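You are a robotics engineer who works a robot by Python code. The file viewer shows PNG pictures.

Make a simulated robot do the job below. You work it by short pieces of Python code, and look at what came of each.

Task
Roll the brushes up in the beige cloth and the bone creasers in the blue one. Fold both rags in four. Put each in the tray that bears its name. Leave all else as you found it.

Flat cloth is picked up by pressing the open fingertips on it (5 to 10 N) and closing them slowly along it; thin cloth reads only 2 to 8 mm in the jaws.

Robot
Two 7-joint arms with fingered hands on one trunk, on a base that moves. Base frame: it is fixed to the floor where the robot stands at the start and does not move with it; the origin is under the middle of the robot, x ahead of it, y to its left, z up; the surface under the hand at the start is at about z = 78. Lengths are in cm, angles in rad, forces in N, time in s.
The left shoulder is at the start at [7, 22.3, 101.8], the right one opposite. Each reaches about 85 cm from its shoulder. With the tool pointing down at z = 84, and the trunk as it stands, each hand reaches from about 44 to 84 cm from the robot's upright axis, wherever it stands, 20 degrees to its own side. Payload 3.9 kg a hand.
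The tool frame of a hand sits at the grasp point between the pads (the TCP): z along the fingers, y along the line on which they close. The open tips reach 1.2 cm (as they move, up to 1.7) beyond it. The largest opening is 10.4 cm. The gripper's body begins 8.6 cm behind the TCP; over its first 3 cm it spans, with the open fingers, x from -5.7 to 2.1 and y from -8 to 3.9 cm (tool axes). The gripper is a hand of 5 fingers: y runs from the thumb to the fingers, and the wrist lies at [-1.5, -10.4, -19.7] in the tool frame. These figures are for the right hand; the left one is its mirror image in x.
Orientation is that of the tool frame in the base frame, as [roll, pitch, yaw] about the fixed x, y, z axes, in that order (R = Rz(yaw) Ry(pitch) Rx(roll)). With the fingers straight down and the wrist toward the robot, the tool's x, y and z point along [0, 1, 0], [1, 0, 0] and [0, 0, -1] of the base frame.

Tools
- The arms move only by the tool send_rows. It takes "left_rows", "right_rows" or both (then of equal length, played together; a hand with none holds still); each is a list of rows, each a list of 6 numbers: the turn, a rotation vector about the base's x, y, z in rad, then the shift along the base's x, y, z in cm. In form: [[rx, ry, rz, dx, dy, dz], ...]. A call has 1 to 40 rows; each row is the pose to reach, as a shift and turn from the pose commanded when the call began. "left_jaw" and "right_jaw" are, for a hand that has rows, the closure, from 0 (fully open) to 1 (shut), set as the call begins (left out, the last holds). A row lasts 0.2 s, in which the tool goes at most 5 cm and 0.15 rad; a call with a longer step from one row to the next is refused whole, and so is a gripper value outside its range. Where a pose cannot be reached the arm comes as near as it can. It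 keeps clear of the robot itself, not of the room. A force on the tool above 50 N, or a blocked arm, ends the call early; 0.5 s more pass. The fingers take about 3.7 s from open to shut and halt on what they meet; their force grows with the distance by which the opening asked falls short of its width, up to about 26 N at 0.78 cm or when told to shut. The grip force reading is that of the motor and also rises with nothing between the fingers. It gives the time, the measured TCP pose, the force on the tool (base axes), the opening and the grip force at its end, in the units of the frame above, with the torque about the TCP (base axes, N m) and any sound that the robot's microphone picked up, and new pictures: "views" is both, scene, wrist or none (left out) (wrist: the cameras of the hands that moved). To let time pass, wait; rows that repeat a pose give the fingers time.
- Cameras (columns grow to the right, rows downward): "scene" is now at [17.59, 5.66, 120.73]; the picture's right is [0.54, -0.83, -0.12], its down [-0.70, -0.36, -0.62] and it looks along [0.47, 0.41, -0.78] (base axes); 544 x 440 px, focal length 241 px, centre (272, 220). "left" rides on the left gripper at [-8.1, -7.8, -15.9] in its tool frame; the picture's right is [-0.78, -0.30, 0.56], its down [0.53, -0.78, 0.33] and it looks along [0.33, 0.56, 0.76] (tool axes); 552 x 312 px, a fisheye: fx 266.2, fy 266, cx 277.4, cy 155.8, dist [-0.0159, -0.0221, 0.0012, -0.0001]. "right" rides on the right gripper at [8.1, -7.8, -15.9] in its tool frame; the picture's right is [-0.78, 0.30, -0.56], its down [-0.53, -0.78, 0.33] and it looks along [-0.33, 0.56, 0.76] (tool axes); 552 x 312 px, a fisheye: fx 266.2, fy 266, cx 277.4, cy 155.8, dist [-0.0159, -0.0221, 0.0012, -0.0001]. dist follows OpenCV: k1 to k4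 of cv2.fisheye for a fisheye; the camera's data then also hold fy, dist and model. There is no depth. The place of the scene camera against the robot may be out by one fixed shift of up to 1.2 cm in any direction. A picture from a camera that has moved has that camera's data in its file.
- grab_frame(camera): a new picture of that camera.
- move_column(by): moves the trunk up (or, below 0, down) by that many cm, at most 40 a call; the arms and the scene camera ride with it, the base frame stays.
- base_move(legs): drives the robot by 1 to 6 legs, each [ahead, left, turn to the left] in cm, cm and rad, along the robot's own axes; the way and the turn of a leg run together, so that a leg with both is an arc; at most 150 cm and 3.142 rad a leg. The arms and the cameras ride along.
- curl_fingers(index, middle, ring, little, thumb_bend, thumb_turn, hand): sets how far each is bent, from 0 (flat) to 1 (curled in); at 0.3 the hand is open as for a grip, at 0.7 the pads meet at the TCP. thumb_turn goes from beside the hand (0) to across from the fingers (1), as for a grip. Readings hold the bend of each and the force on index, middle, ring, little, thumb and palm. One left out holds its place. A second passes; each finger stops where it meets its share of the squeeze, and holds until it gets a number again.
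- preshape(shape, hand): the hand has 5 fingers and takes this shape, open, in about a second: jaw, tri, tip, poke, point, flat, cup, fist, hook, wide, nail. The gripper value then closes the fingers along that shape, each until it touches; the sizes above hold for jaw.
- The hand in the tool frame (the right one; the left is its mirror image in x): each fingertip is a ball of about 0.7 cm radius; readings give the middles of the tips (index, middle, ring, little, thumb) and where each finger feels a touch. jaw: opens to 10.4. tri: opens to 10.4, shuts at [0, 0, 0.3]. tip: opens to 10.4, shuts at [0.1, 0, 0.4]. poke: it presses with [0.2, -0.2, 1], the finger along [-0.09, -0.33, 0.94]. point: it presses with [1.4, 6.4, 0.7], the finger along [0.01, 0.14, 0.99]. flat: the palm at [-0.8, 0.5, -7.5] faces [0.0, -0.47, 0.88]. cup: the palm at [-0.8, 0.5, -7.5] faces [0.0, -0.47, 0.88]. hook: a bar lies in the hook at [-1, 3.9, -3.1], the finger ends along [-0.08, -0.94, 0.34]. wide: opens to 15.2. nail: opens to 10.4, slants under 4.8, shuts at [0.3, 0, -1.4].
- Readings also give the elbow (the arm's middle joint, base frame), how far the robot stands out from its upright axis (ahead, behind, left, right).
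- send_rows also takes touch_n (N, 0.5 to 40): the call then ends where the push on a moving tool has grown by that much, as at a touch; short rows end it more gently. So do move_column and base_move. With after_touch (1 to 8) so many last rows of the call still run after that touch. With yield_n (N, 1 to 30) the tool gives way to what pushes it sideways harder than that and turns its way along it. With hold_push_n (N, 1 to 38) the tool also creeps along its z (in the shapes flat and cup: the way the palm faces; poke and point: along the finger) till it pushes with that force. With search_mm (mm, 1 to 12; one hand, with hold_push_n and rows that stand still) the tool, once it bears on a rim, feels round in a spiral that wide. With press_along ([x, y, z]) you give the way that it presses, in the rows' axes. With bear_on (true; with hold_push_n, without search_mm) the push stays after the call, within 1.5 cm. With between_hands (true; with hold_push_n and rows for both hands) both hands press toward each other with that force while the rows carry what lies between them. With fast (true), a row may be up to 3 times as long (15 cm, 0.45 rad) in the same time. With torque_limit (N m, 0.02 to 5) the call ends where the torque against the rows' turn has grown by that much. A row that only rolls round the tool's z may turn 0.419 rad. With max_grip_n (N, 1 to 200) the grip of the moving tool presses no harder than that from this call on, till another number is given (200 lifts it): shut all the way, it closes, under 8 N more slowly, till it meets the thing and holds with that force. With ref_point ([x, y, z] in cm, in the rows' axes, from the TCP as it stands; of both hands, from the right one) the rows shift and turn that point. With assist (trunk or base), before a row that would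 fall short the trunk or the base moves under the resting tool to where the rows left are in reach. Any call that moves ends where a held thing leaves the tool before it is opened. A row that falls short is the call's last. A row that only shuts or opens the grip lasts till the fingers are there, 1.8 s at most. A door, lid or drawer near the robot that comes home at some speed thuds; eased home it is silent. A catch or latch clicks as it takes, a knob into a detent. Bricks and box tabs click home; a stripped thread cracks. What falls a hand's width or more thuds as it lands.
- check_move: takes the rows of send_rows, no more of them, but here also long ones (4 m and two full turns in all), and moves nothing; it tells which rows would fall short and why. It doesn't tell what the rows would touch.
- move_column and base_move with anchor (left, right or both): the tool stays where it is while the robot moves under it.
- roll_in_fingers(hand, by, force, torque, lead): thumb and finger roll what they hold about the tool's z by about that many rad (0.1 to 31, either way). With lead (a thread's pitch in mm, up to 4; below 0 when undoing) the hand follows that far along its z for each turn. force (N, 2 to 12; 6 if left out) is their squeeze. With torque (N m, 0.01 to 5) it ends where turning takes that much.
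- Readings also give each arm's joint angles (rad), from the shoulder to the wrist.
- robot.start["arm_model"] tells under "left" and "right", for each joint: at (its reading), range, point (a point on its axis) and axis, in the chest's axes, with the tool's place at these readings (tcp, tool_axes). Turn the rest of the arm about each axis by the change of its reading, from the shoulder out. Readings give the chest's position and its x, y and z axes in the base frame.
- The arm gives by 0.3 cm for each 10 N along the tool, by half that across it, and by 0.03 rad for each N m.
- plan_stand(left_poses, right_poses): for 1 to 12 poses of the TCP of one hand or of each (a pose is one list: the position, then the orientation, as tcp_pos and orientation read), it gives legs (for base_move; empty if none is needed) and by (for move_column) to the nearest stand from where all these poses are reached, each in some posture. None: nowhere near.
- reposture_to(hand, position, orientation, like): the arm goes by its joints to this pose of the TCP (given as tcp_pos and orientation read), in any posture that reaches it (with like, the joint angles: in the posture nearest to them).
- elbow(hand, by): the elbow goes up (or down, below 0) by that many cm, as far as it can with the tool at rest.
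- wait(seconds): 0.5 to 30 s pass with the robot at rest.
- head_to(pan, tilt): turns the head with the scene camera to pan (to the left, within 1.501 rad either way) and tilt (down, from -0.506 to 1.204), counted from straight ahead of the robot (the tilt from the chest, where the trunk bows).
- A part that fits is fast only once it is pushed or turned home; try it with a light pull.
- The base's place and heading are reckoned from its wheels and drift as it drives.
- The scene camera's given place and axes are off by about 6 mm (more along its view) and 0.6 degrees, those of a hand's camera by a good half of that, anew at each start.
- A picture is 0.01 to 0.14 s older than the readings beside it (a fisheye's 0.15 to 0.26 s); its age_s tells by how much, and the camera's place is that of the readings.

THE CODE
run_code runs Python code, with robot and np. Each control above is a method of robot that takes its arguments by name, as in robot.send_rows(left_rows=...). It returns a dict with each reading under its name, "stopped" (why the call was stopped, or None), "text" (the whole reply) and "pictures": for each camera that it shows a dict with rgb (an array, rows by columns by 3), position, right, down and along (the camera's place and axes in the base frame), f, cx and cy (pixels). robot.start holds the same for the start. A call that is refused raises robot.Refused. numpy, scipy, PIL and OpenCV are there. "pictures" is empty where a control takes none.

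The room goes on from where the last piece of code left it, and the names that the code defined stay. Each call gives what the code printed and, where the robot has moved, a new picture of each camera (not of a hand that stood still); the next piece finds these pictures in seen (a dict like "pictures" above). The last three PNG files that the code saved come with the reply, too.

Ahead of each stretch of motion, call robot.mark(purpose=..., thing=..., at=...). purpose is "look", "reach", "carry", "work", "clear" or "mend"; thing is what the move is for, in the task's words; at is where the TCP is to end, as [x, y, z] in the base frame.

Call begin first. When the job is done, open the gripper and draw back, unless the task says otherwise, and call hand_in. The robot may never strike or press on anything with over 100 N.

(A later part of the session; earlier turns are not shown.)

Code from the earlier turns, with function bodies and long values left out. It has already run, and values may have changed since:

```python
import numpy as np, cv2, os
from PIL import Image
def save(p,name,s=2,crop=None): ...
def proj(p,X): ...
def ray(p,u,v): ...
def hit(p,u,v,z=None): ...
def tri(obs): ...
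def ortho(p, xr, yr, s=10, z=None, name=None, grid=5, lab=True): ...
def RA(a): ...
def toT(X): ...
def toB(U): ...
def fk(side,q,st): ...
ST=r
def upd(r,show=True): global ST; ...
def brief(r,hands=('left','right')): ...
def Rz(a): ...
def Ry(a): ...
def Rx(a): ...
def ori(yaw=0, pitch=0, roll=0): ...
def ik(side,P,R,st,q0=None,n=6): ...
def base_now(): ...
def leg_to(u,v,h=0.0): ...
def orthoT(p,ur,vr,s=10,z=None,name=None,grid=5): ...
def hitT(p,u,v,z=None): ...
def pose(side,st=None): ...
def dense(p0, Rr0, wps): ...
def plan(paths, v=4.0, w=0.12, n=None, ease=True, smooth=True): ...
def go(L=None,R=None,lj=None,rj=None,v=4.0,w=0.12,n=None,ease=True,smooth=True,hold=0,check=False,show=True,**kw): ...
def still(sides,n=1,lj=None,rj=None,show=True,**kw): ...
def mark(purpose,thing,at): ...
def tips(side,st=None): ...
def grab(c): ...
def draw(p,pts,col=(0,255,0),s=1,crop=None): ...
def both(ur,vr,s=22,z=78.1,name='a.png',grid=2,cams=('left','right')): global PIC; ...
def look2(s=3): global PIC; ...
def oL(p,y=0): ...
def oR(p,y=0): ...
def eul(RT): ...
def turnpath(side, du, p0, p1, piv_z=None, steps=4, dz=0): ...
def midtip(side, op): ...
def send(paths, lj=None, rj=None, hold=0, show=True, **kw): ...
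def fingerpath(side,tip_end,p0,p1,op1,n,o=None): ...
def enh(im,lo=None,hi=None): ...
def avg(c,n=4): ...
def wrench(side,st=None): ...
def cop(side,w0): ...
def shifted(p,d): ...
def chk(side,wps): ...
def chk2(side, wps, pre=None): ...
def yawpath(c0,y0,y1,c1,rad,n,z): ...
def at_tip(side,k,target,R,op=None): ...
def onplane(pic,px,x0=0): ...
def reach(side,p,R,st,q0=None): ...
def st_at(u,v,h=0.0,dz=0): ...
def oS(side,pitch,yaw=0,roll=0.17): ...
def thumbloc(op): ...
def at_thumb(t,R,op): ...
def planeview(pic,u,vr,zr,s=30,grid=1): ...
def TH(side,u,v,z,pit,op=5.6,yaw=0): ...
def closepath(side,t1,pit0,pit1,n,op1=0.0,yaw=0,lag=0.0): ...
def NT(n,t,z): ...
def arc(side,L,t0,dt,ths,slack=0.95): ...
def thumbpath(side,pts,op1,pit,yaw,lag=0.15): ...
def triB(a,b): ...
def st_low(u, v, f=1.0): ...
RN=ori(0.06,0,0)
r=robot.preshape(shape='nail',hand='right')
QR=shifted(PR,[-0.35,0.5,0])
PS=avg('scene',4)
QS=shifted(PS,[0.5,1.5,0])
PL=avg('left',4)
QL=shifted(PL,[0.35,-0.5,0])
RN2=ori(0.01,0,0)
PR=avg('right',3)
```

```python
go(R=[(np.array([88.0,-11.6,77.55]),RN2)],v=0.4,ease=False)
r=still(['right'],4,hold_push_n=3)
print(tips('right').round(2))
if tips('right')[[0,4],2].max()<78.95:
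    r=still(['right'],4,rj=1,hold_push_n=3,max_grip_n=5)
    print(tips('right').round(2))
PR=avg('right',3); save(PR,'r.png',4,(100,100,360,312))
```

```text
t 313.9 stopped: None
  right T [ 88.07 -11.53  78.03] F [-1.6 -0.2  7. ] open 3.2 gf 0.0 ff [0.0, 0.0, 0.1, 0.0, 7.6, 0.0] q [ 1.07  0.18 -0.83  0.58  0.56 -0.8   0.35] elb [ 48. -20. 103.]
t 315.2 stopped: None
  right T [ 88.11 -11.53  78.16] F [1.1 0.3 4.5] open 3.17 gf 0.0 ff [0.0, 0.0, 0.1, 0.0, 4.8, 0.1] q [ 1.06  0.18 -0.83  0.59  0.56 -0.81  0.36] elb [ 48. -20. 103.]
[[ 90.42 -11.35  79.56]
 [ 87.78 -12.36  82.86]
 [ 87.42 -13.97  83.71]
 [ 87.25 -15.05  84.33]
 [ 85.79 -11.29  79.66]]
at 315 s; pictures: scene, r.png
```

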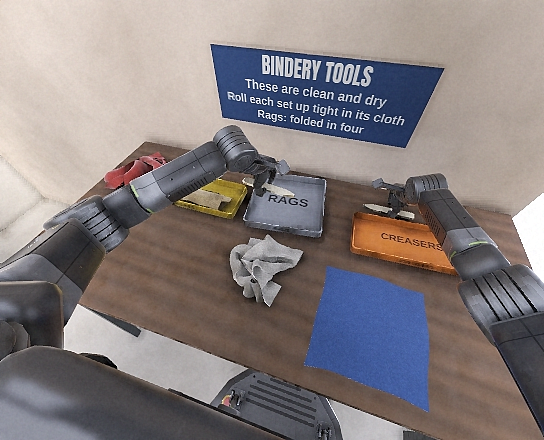

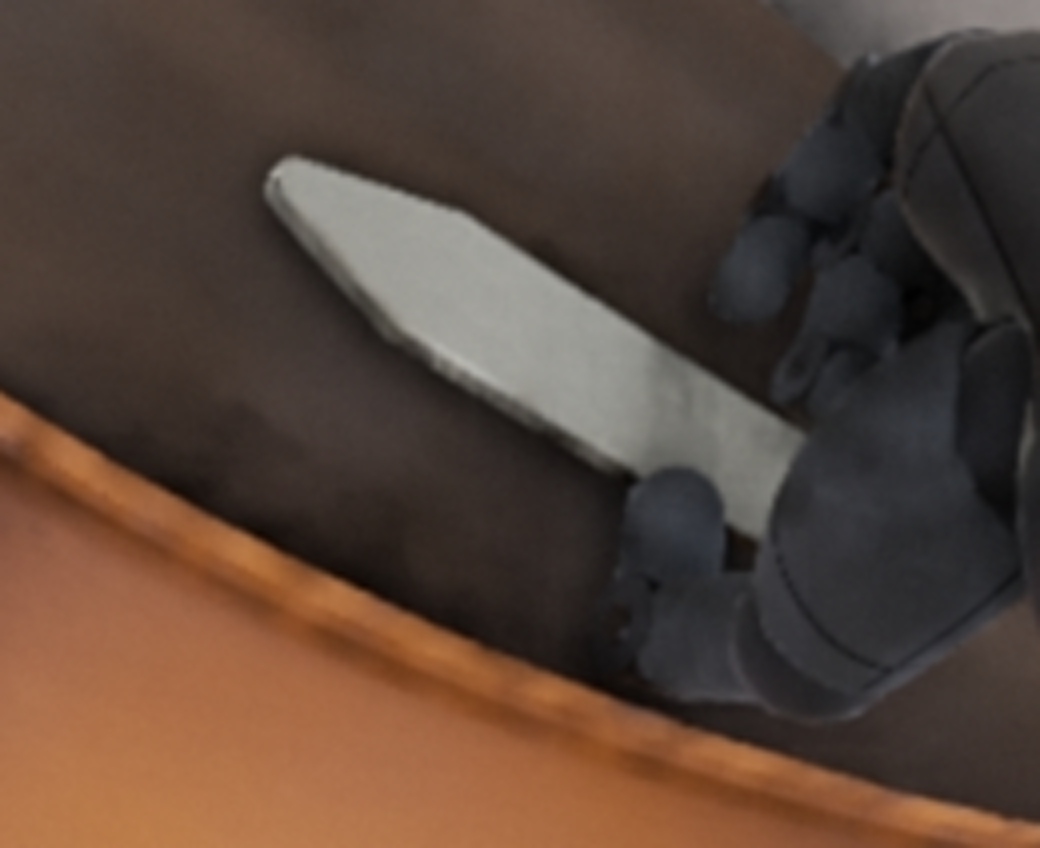

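```python
print([l for l in ST['text'].split('\n') if 'right' in l and ('touch' in l or 'finger' in l)])
QR=shifted(PR,[-0.35,0.5,0])
Image.fromarray(np.hstack([orthoT(QR,(80,94),(-20,0),36,z=z,grid=1) for z in (79.0,80.9)])).save('a.png')
```

```text
['right_finger forces: [0.0, 0.0, 0.1, 0.0, 4.8, 0.1]', 'right_fingertips: [[0.15, 2.32, -1.38], [-0.85, -0.3, -4.7], [-2.46, -0.67, -5.54], [-3.54, -0.85, -6.16], [0.26, -2.31, -1.52]]', 'right_touch: [-, -, -, -, [-0.28, -1.74, -0.81]]']
at 315 s; pictures: a.png
```

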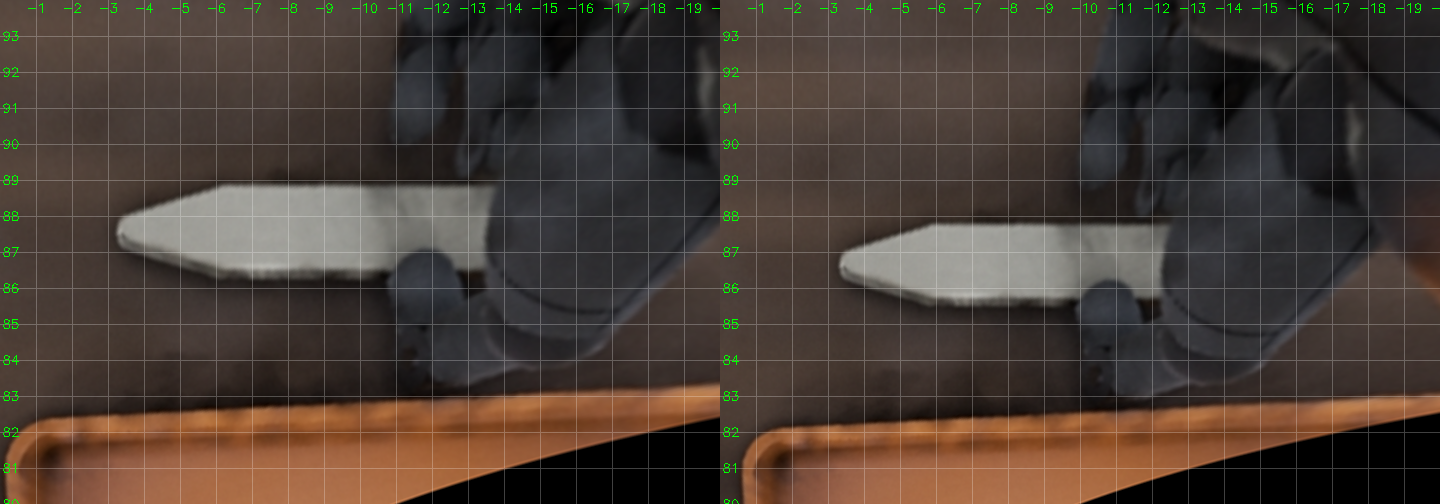

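```python
go(R=[(np.array([87.95,-11.6,78.3]),RN2),(np.array([87.75,-11.6,78.2]),RN2),(np.array([87.75,-11.6,77.5]),RN2)],v=0.35,ease=False,touch_n=4)
print([l for l in ST['text'].split('\n') if 'right_touch' in l])
r=still(['right'],4,hold_push_n=3)
print(tips('right').round(2),[l for l in ST['text'].split('\n') if 'right_touch' in l])
if tips('right')[[0,4],2].max()<78.95:
    r=still(['right'],4,rj=1,hold_push_n=3,max_grip_n=5)
    print(tips('right').round(2))
PR=avg('right',3); save(PR,'r.png',4,(100,100,360,312))
```

```text
t 316.6 stopped: None
  right T [ 87.68 -11.67  77.29] F [ 0.8 -1.   1.4] open 3.23 gf 0.0 ff [1.5, 0.0, 0.1, 0.0, 0.0, 0.1] q [ 1.05  0.18 -0.83  0.59  0.56 -0.81  0.35] elb [ 48. -20. 103.]
['right_touch: [[0.62, 1.9, -0.66], -, -, -, -]']
t 317.6 stopped: None
  right T [ 87.68 -11.65  77.34] F [ 0.8 -0.9  3.1] open 3.2 gf 0.0 ff [3.2, 0.0, 0.1, 0.1, 0.0, 0.0] q [ 1.05  0.19 -0.83  0.59  0.56 -0.81  0.35] elb [ 48. -20. 103.]
[[ 89.99 -11.48  78.72]
 [ 87.39 -12.51  82.04]
 [ 87.04 -14.13  82.88]
 [ 86.87 -15.21  83.49]
 [ 85.33 -11.52  78.88]] ['right_touch: [[0.6, 1.9, -0.66], -, -, -, -]']
t 319.6 stopped: None
  right T [ 87.67 -11.68  77.29] F [ 0.2 -1.4  4.5] open 2.01 gf 5.2 ff [9.6, 0.1, 0.1, 0.1, 6.6, 0.1] q [ 1.05  0.18 -0.83  0.58  0.56 -0.8   0.35] elb [ 48. -20. 103.]
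[[ 89.37 -11.35  78.74]
 [ 87.35 -12.6   83.02]
 [ 87.1  -14.16  83.6 ]
 [ 86.96 -15.31  84.17]
 [ 85.89 -11.4   78.78]]
at 320 s; pictures: scene, right, r.png
```

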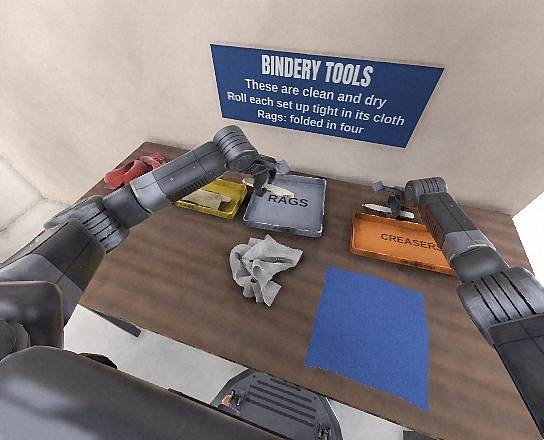

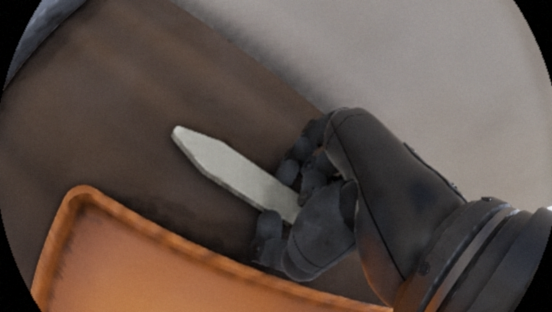

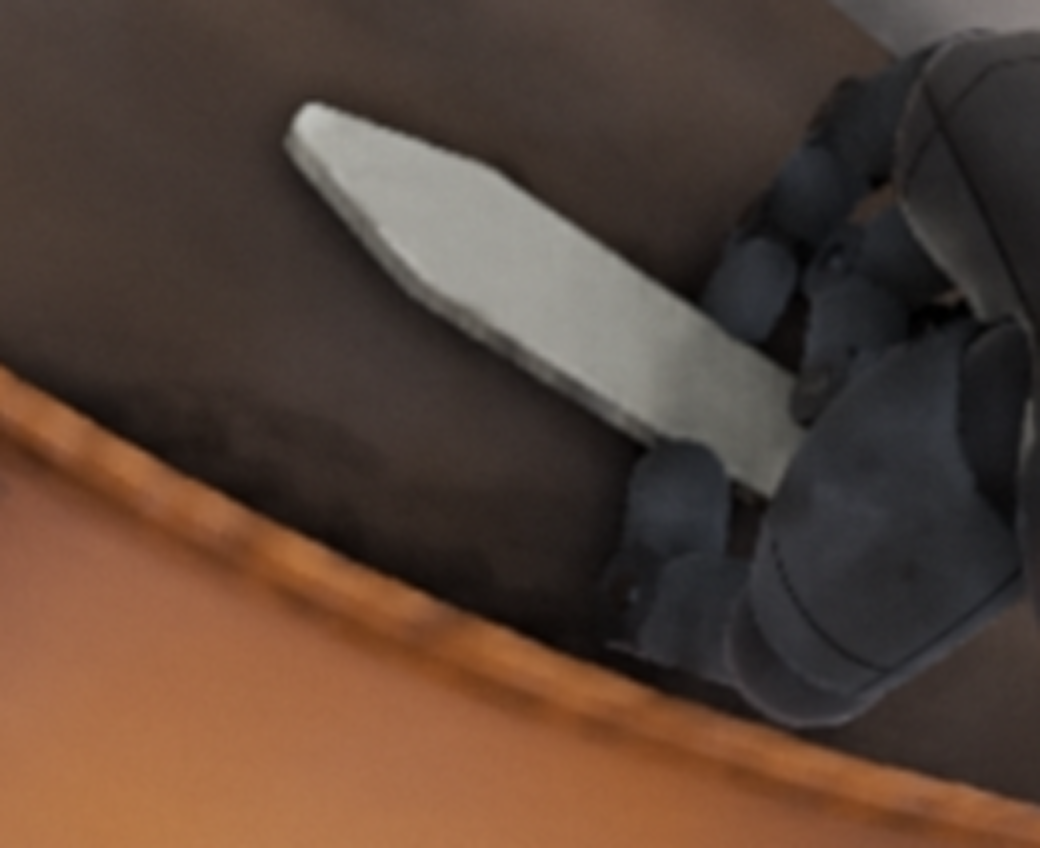

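```python
mark('carry','bone creaser',(47,-7,78.3))
pr,Rr_=pose('right')
go(R=[(pr+[0.15,0,3.2],Rr_)],n=4,ease=False)
if ST['right_finger forces'][4]>2:
    go(R=[(pr+[-0.5,0,7],Rr_),(np.array([80,-10,87]),Rr_)],v=[2,3])
    r=robot.base_move(legs=[leg_to(-2,-7)]); upd(r); print(base_now())
    PS=avg('scene',5); QS=shifted(PS,[0.5,1.5,0]);PR=avg('right',3); QR=shifted(PR,[-0.35,0.5,0]);PL=avg('left',3); QL=shifted(PL,[0.35,-0.5,0])
    Image.fromarray(np.hstack([orthoT(Q,(28,70),(-26,14),15,z=78.1,grid=2) for Q in (QL,QS,QR)])).save('a.png')
```

```text
t 320.9 stopped: None
  right T [ 87.74 -11.67  80.37] F [ 0.4 -0.5 -0.8] open 1.95 gf 5.1 ff [4.8, 0.0, 0.1, 0.0, 5.0, 0.0] q [ 1.06  0.23 -0.82  0.71  0.56 -0.91  0.38] elb [ 48. -21. 103.]
t 322.7 stopped: None
  right T [ 80.01 -10.05  86.97] F [ 0.5 -0.5 -0.7] open 1.95 gf 4.5 ff [4.9, 0.1, 0.1, 0.1, 4.9, 0.0] q [ 0.94  0.44 -0.81  1.37  0.52 -1.27  0.62] elb [ 44. -28. 101.]
t 325.1 stopped: None
  left T [55.02 12.03 89.03] F [ 0.1 -0.3 -0.6] open 1.88 gf 5.2 ff [5.5, 0.0, 0.0, 0.0, 5.6, 0.0] q [ 0.95  0.66 -0.92  1.64  0.7  -1.25  0.63] elb [ 22.  34. 103.]
  right T [ 60.19 -24.35  86.92] F [ 0.4 -0.8 -0.6] open 1.95 gf 5.0 ff [4.8, 0.0, 0.0, 0.0, 4.8, 0.1] q [ 0.94  0.44 -0.81  1.37  0.51 -1.27  0.62] elb [ 24. -42. 101.]
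(array([-2.24741008, -6.50024214]), -0.0040000000000000036)
at 325 s; pictures: scene, right, left, a.png
```

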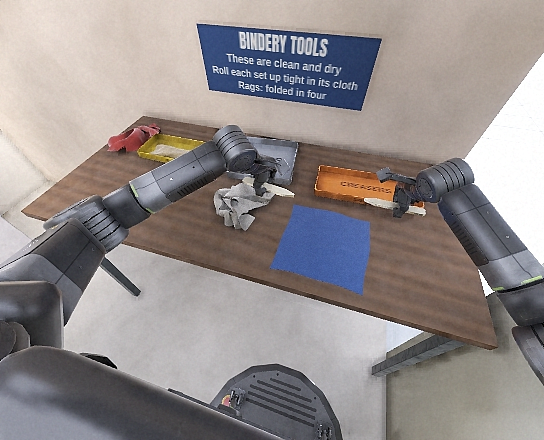

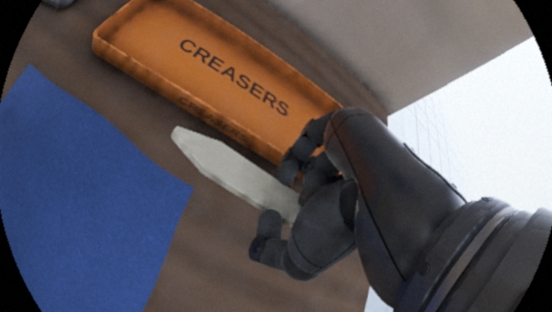

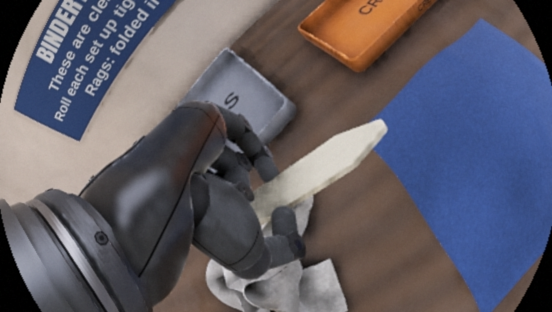

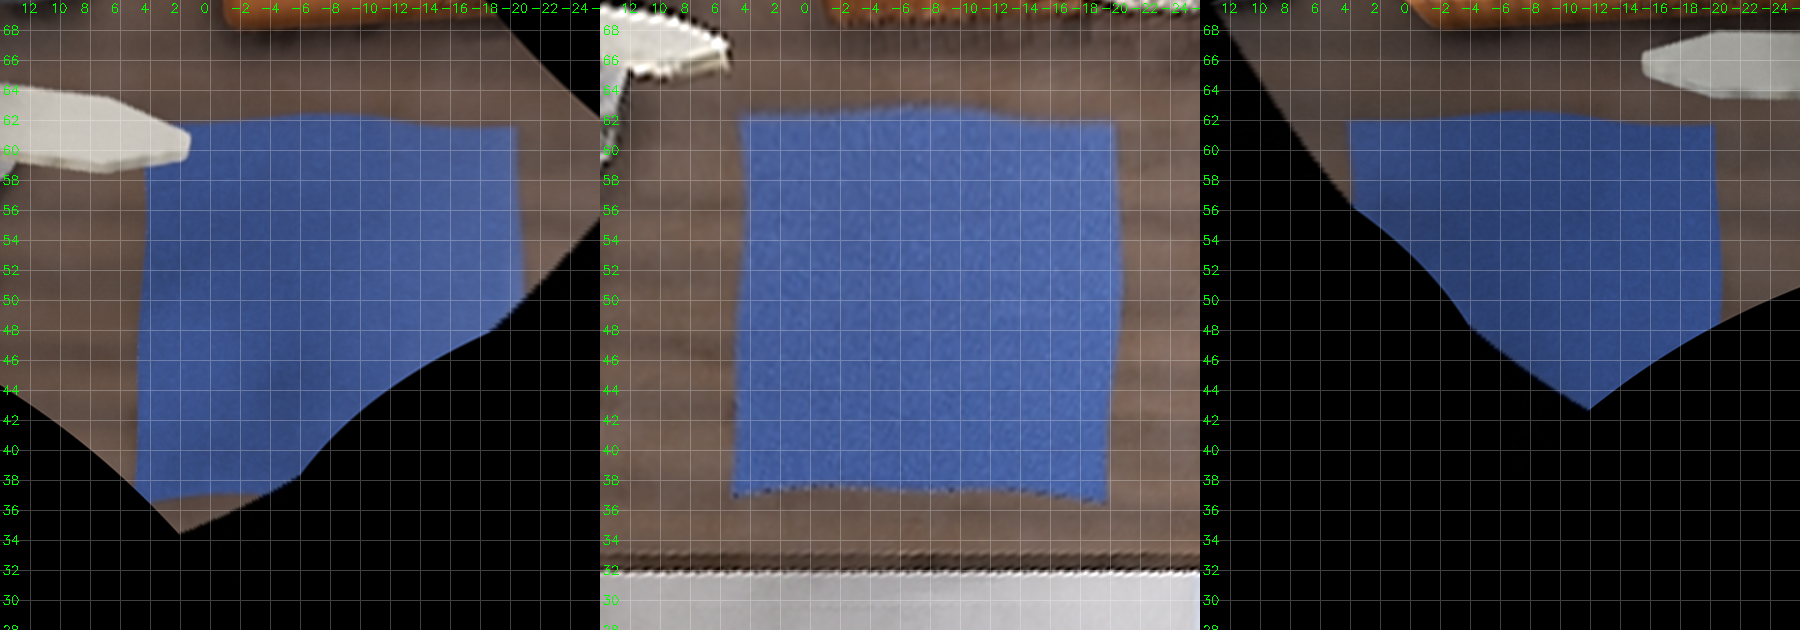

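```python
a=orthoT(QL,(50,60),(0,20),40,z=pose('left')[0][2]+1.7,grid=1); b=orthoT(QR,(55,65),(-32,-12),40,z=pose('right')[0][2]+1.7,grid=1)
Image.fromarray(np.hstack([a,b])).save('a.png')
for s in ('left','right'):
    p,R=pose(s); print(p.round(2), np.arctan2(R[1,1],R[0,1]).round(3), tips(s)[[0,4]].round(2))
```

```text
[55.02 12.03 89.03] -0.148 [[56.67 11.47 90.35]
 [53.27 11.97 90.51]]
[ 60.19 -24.35  86.92] 0.0 [[ 61.9  -24.03  88.37]
 [ 58.42 -24.04  88.41]]
at 325 s; pictures: a.png
```

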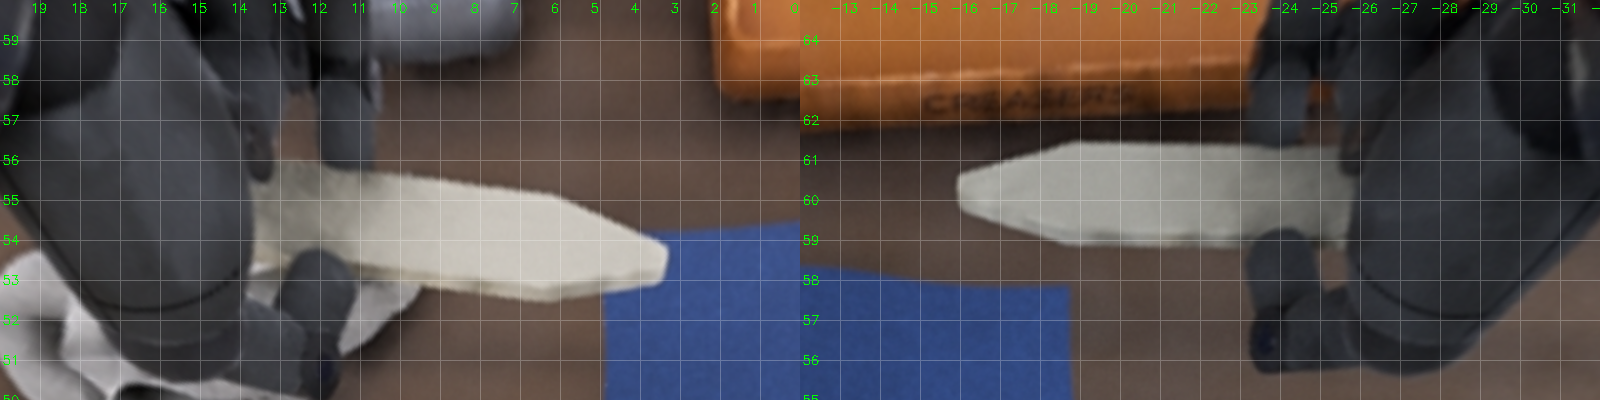

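```python
RN=ori(-0.04,0,0)
mark('carry','bone creaser',(44.9,-6.9,77.45))
go(L=[(np.array([48,0,87.]),ori(-0.08,0,0)),(np.array([44.9,-6.6,80.5]),RN),(np.array([44.9,-6.9,77.9]),RN)],R=[(np.array([55,-27,87.]),ori(0.1,0,0)),(np.array([51,-28,86.]),ori(0.15,0,0)),(np.array([50.5,-28,86.]),ori(0.15,0,0))],v=[4,3,1.3])
go(L=[(np.array([44.9,-6.9,77.3]),RN)],v=0.25,touch_n=2,ease=False)
print(tips('left').round(2))
```

```text
t 326.8 stopped: stopped in row 6 (right hand): the arm was blocked (forearm on something outside); the commanded pose is now the measured one
  left T [48.26  0.47 87.06] F [ 0.4 -0.5 -0.8] open 1.88 gf 5.4 ff [5.7, 0.1, 0.0, 0.1, 5.6, 0.1] q [ 0.88  0.45 -1.03  1.83  0.43 -1.49  0.96] elb [23. 28. 99.]
  right T [ 55.27 -26.8   86.97] F [-0.  -1.3 -0.8] open 1.88 gf 4.7 ff [4.4, 0.1, 0.0, 0.0, 4.4, 0.1] q [ 0.83  0.6  -0.78  1.61  0.6  -1.28  0.58] elb [ 21. -46. 100.]
Traceback (most recent call last):
  File "code129", line 4, in <module>
    go(L=[(np.array([44.9,-6.9,77.3]),RN)],v=0.25,touch_n=2,ease=False)
    ~~^^^^^^^^^^^^^^^^^^^^^^^^^^^^^^^^^^^^^^^^^^^^^^^^^^^^^^^^^^^^^^^^^
  File "code10", line 48, in go
    r=robot.send_rows(**a,**kw); upd(r,False)
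Refused: the rows must be a list of 1 to 40 entries
at 327 s; pictures: scene, right, left
```

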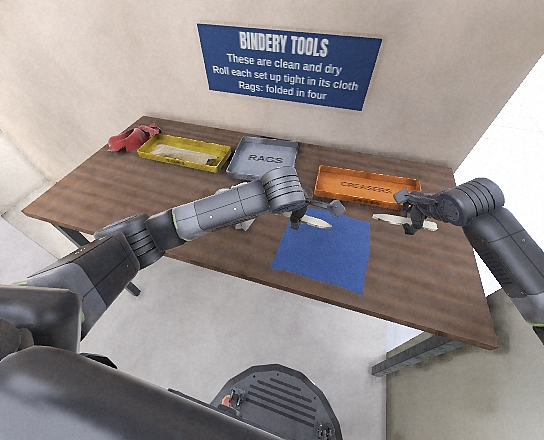

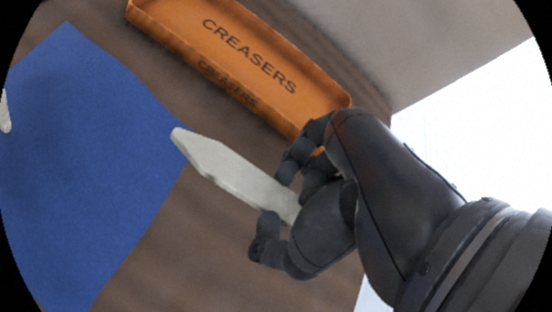

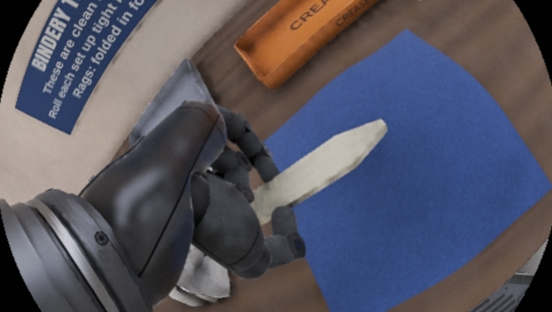

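```python
print([l for l in ST['text'].split('\n') if 'sound' in l or 'stands' in l])
PS=avg('scene',4); QS=shifted(PS,[0.5,1.5,0])
for px in ((387,325),(387,380),(386,435)): print(px,hitT(QS,*px,z=0).round(1))
print(toT(fk('right',np.array(ST['right_joint angles']),ST)[2]).round(1))
save(PS,'s.png',3,(300,0,544,440))
```

```text
['stands out: [63.0, 37.0, 42.0, 48.0]']
(387, 325) [ 62.2 -52.4   0. ]
(387, 380) [ 36.1 -52.6   0. ]
(386, 435) [ 15.5 -52.3   0. ]
[[ -0.2 -22.3 118.6]
 [ -0.2 -29.2 118.6]
 [  5.6 -34.8 112.9]
 [ 20.7 -46.5 100.1]
 [ 29.3 -41.8 101.4]
 [ 44.9 -29.5 106.7]
 [ 48.2 -29.2 102.3]]
at 327 s; pictures: s.png
```

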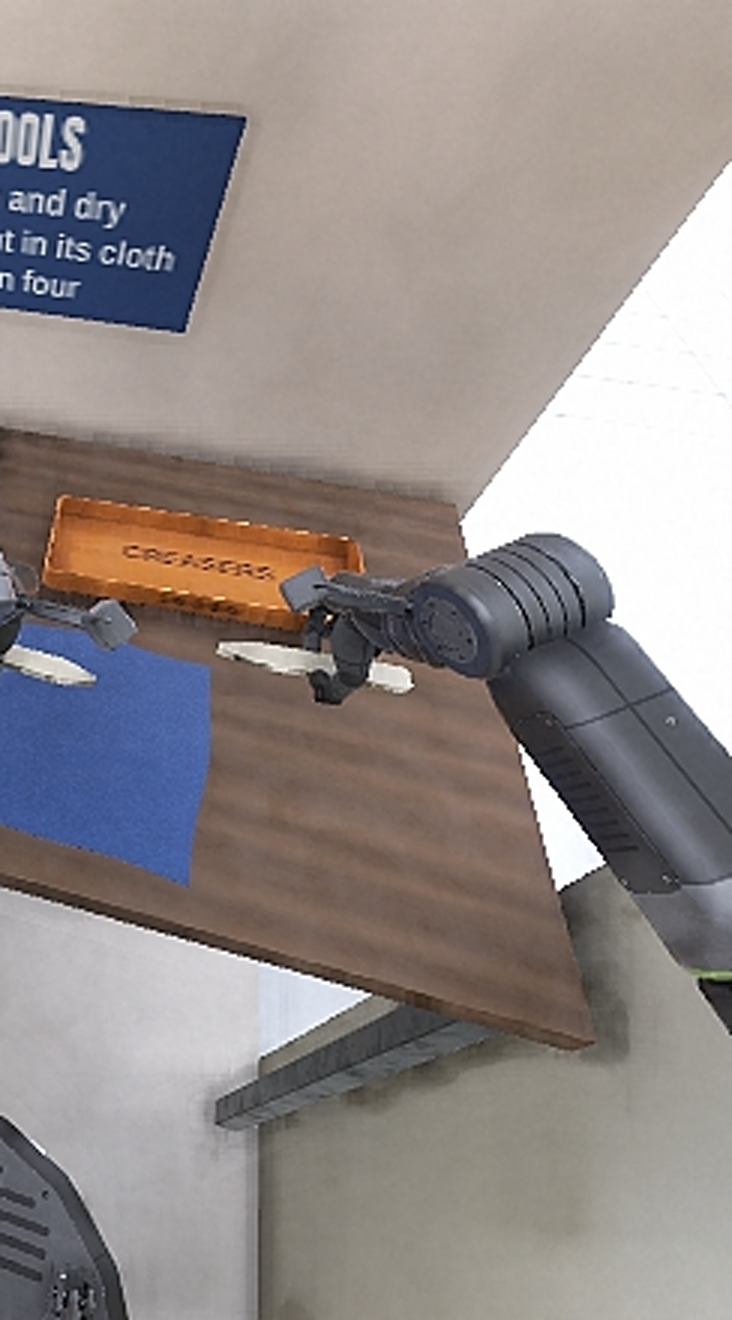

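```python
mark('mend','right arm at the side wall',(55,-12.5,87))
r=robot.base_move(legs=[leg_to(-2,7.5)]); upd(r); print(base_now(),ST['stands out'])
PS=avg('scene',5); QS=shifted(PS,[0.5,1.5,0]);PR=avg('right',3); QR=shifted(PR,[-0.35,0.5,0]);PL=avg('left',3); QL=shifted(PL,[0.35,-0.5,0])
Image.fromarray(np.hstack([orthoT(Q,(28,70),(-26,14),15,z=78.1,grid=2) for Q in (QL,QS,QR)])).save('a.png')
```

```text
t 328.7 stopped: None
  left T [48.49 14.48 87.16] F [ 0.1  0.1 -0.6] open 1.88 gf 4.8 ff [5.8, 0.1, 0.0, 0.1, 5.5, 0.0] q [ 0.88  0.45 -1.03  1.83  0.43 -1.49  0.96] elb [23. 42. 99.]
  right T [ 55.61 -12.79  86.99] F [ 0.6 -0.5 -0.4] open 1.91 gf 5.1 ff [5.2, 0.0, 0.0, 0.0, 5.3, 0.0] q [ 0.83  0.6  -0.78  1.61  0.6  -1.28  0.58] elb [ 21. -32. 100.]
(array([-1.63405071,  6.80546679]), 0.006000000000000005) [63.0, 37.0, 42.0, 48.0]
at 329 s; pictures: scene, right, left, a.png
```

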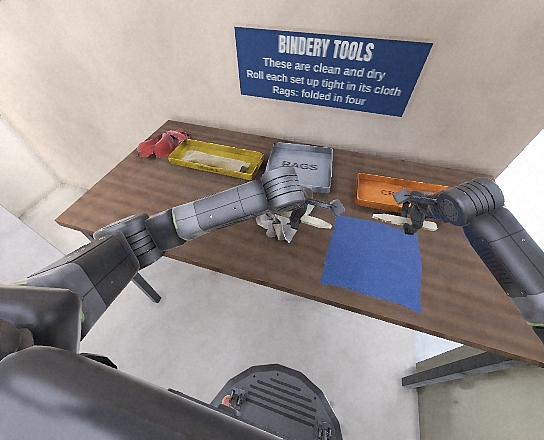

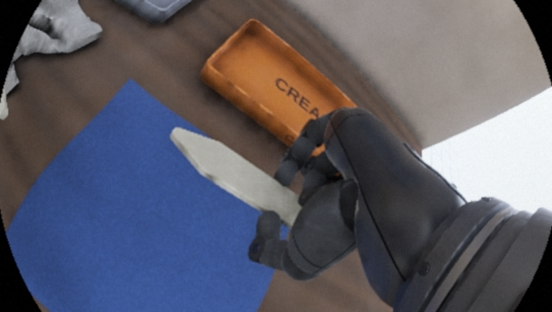

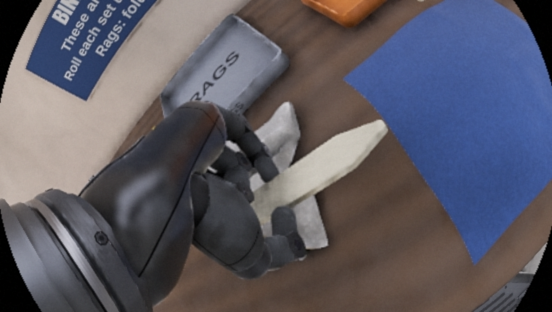

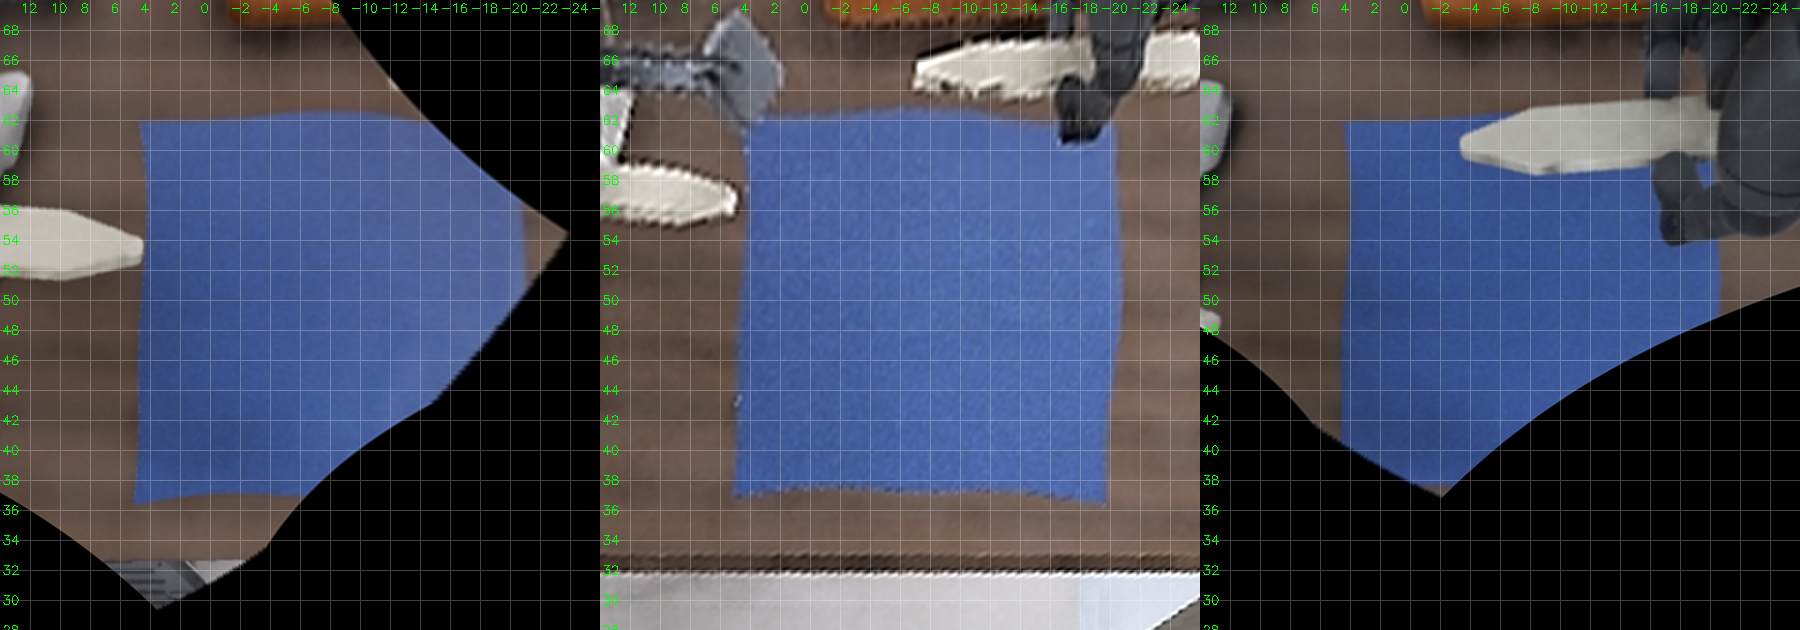

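```python
mark('carry','bone creaser',(44.9,-6.9,77.45))
Lp=[(np.array([46,2,85.5]),ori(-0.06,0,0)),(np.array([44.9,-6.3,80.5]),RN),(np.array([44.9,-6.9,77.9]),RN)]
Rp=[(np.array([55.5,-19,87.]),ori(0.1,0,0.05)),(np.array([55.5,-20,87.]),ori(0.1,0,0.05)),(np.array([55.5,-20,87.]),ori(0.1,0,0.05))]
c=go(L=Lp,R=Rp,v=[4,3,1.3],check=True)
if 'every row' in c['text']:
    r=go(L=Lp,R=Rp,v=[4,3,1.3])
    if r['stopped'] is None:
        go(L=[(np.array([44.9,-6.9,77.3]),RN)],v=0.25,touch_n=2,ease=False)
        print(tips('left').round(2))
```

```text
11 rows: every row is in reach
left fingertips at the last pose, as now bent (base frame): [[47.0, 3.5, 79.2], [44.8, 4.3, 83.6], [44.2, 5.8, 84.3], [44.0, 7.0, 84.8], [43.6, 2.9, 79.4]]
right fingertips at the last pose, as now bent (base frame): [[60.1, -6.1, 88.4], [58.6, -8.0, 92.7], [59.0, -9.7, 93.3], [59.3, -10.8, 93.7], [56.8, -7.2, 88.5]]
t 332.1 stopped: None
  left T [44.95 -6.86 77.84] F [-0.1 -0.1 -0.2] open 1.88 gf 5.1 ff [5.5, 0.0, 0.1, 0.0, 5.6, 0.0] q [ 0.98 -0.09 -1.47  1.29  0.29 -1.39  1.39] elb [ 26.  24. 100.]
  right T [ 55.51 -19.93  87.01] F [ 0.3 -0.5 -0.9] open 1.91 gf 5.2 ff [5.2, 0.0, 0.1, 0.0, 5.3, 0.0] q [ 0.78  0.74 -0.69  1.58  0.76 -1.18  0.44] elb [ 18. -36. 101.]
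t 333.1 stopped: None
  left T [44.88 -6.92 77.35] F [-0.1  0.   1.5] open 1.88 gf 5.5 ff [6.0, 0.0, 0.0, 0.0, 6.1, 0.0] q [ 1.01 -0.09 -1.53  1.28  0.33 -1.36  1.44] elb [ 27.  24. 101.]
[[46.58 -7.3  78.67]
 [44.55 -5.95 83.06]
 [44.35 -4.38 83.76]
 [44.34 -3.18 84.26]
 [43.14 -7.17 78.83]]
at 333 s; pictures: scene, right, left
```

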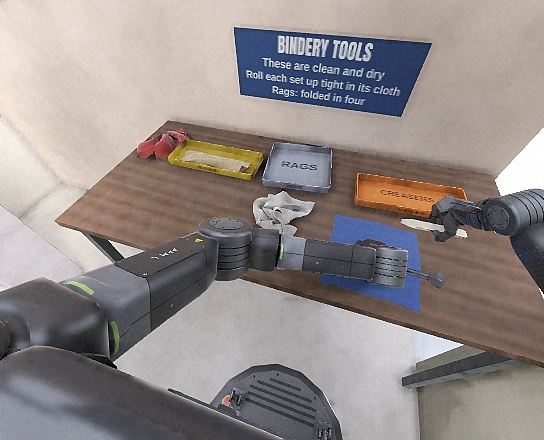

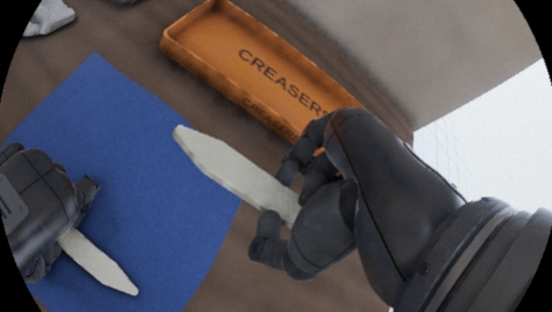

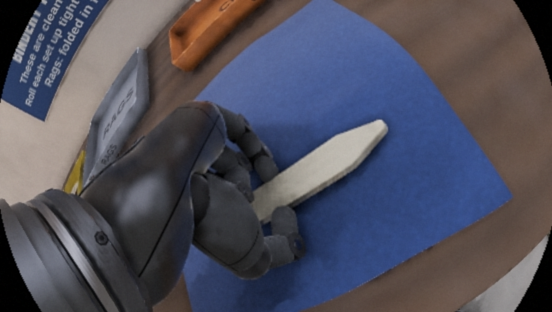

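```python
mark('clear','bone creaser',(41,14,86))
pl,Rl=pose('left')
go(L=[(pl+[0,0,0.12],Rl)],lj=0.68,n=3,ease=False)
RN2=ori(0.017,0.24,0)
Lp=[(pl+[0,0,3.5],Rl),(np.array([42.5,6,84.]),ori(-0.15,0,-0.05)),(np.array([41,13,85.]),ori(-0.25,0,-0.1)),(np.array([41,14,85.]),ori(-0.25,0,-0.1))]
pr,Rr_=pose('right')
Rp=[(pr,Rr_),(np.array([52,-15,85.]),ori(0.06,0.08,0.02)),(np.array([48.3,-9,81.5]),ori(0.02,0.2,0)),(np.array([47.6,-8.05,80.0]),RN2)]
mark('carry','bone creaser',(47.2,-8.05,78))
r=go(L=Lp,R=Rp,v=[1.5,4,3.5,1.3])
print(tips('right').round(2))
both((38,54),(-20,5),34,79.05,grid=1)
```

```text
t 334.6 stopped: None
  left T [44.84 -6.94 77.44] F [0.  0.1 0.2] open 3.3 gf 0.0 ff [0.0, 0.1, 0.1, 0.1, 0.0, 0.1] q [ 1.01 -0.09 -1.53  1.28  0.34 -1.37  1.44] elb [ 27.  24. 101.]
t 338.2 stopped: None
  left T [41.03 14.02 85.01] F [ 0.1 -0.   0.3] open 3.37 gf 0.0 ff [0.0, 0.0, 0.0, 0.0, 0.0, 0.1] q [ 1.05  0.69 -1.41  2.06  0.56 -1.23  1.2 ] elb [ 23.  49. 105.]
  right T [47.66 -8.06 80.06] F [ 0.5 -0.8 -0.3] open 1.91 gf 5.3 ff [5.4, 0.1, 0.0, 0.0, 5.3, 0.0] q [ 0.73  0.51 -0.85  1.65  0.56 -1.48  0.76] elb [ 20. -30.  97.]
[[ 49.61  -7.72  81.  ]
 [ 48.73  -8.96  85.7 ]
 [ 48.78 -10.59  86.38]
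 [ 48.82 -11.72  86.95]
 [ 46.29  -7.85  81.99]]
at 338 s; pictures: scene, right, left, a.png
```

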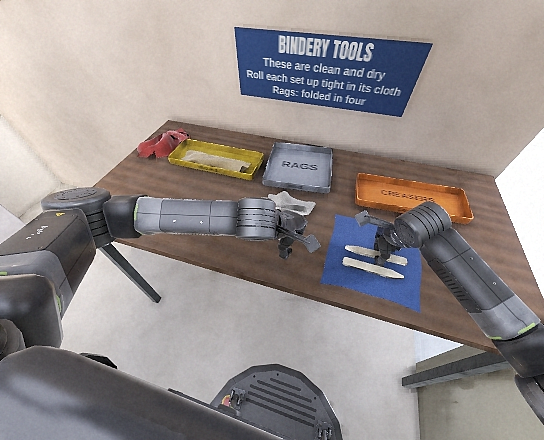

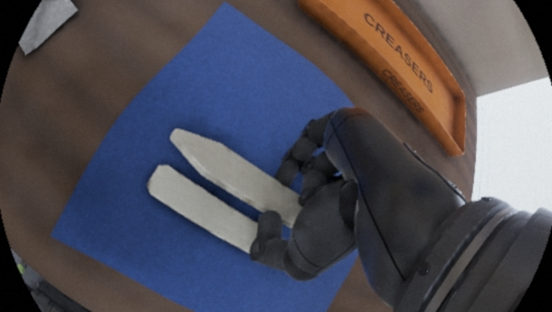

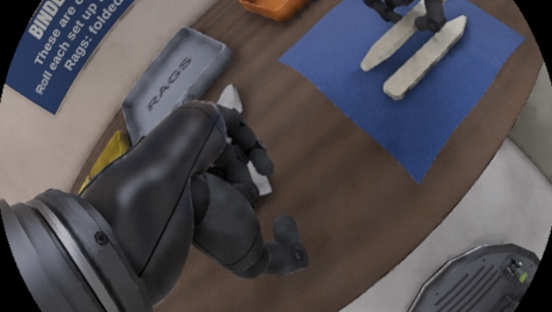

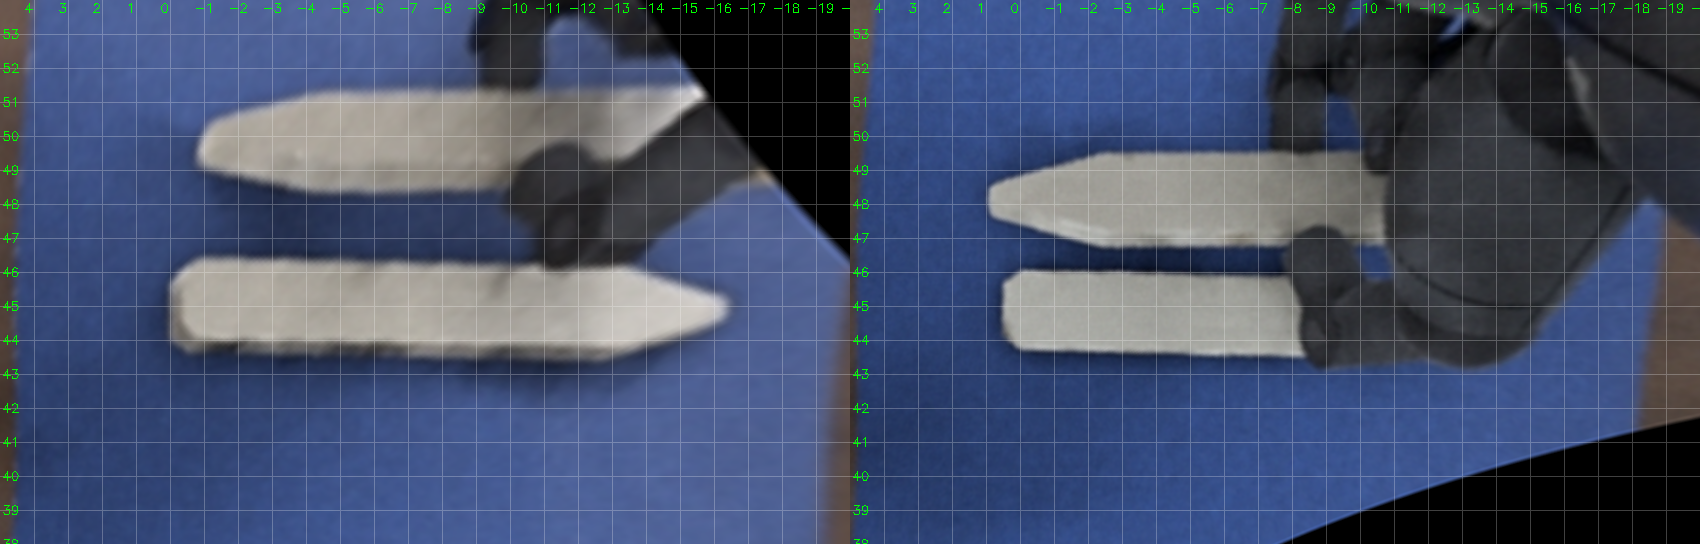

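```python
RN2=ori(-0.003,0.24,0)
go(R=[(np.array([47.25,-8.1,78.4]),RN2)],v=0.8)
go(R=[(np.array([47.25,-8.1,77.6]),RN2)],v=0.25,touch_n=2,ease=False)
print(tips('right').round(2),[l for l in ST['text'].split('\n') if 'right_touch' in l])
mark('clear','bone creaser',(40,-17,84))
pr,Rr_=pose('right')
go(R=[(pr+[0,0,0.1],Rr_)],rj=0.66,n=4,ease=False)
go(R=[(pr+[0,0,3],Rr_),(np.array([41,-16.5,85.]),ori(0.1,0,0.12))],v=[1.2,3])
both((30,66),(-23,8),24,79.05,grid=1)
```

```text
t 339.5 stopped: None
  right T [47.19 -8.05 78.36] F [ 0.5 -1.  -0.6] open 1.91 gf 5.1 ff [5.3, 0.0, 0.1, 0.0, 5.2, 0.1] q [ 0.7   0.51 -0.85  1.64  0.54 -1.44  0.78] elb [ 19. -30.  96.]
t 340.9 stopped: stopped in row 4 (right hand): the force on the tool changed by as much as was asked; the commanded pose now lies on the row's line, as far along as the tool got
  right T [47.29 -8.07 77.9 ] F [ 0.9 -0.8  0.2] open 1.91 gf 5.1 ff [6.2, 0.0, 0.1, 0.1, 6.6, 0.0] q [ 0.69  0.5  -0.86  1.64  0.52 -1.43  0.78] elb [ 19. -30.  96.]
[[ 49.24  -7.77  78.86]
 [ 48.29  -9.01  83.55]
 [ 48.3  -10.65  84.22]
 [ 48.31 -11.79  84.78]
 [ 45.92  -7.79  79.74]] ['right_touch: [[0.18, 1.24, -1.17], -, -, -, [0.18, -1.41, -1.15]]']
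t 342.5 stopped: None
  right T [47.22 -8.07 78.04] F [ 0.7 -0.7  1.9] open 3.73 gf 0.0 ff [0.0, 0.1, 0.0, 0.0, 0.0, 0.0] q [ 0.69  0.51 -0.86  1.64  0.52 -1.44  0.78] elb [ 19. -30.  96.]
t 344.7 stopped: None
  right T [ 41.   -16.54  85.  ] F [ 0.4 -0.7 -0.1] open 3.6 gf 0.1 ff [0.1, 0.0, 0.0, 0.1, 0.1, 0.0] q [ 0.4   0.96 -0.61  2.11  0.66 -1.17  0.78] elb [  9. -41. 101.]
at 345 s; pictures: scene, right, a.png
```

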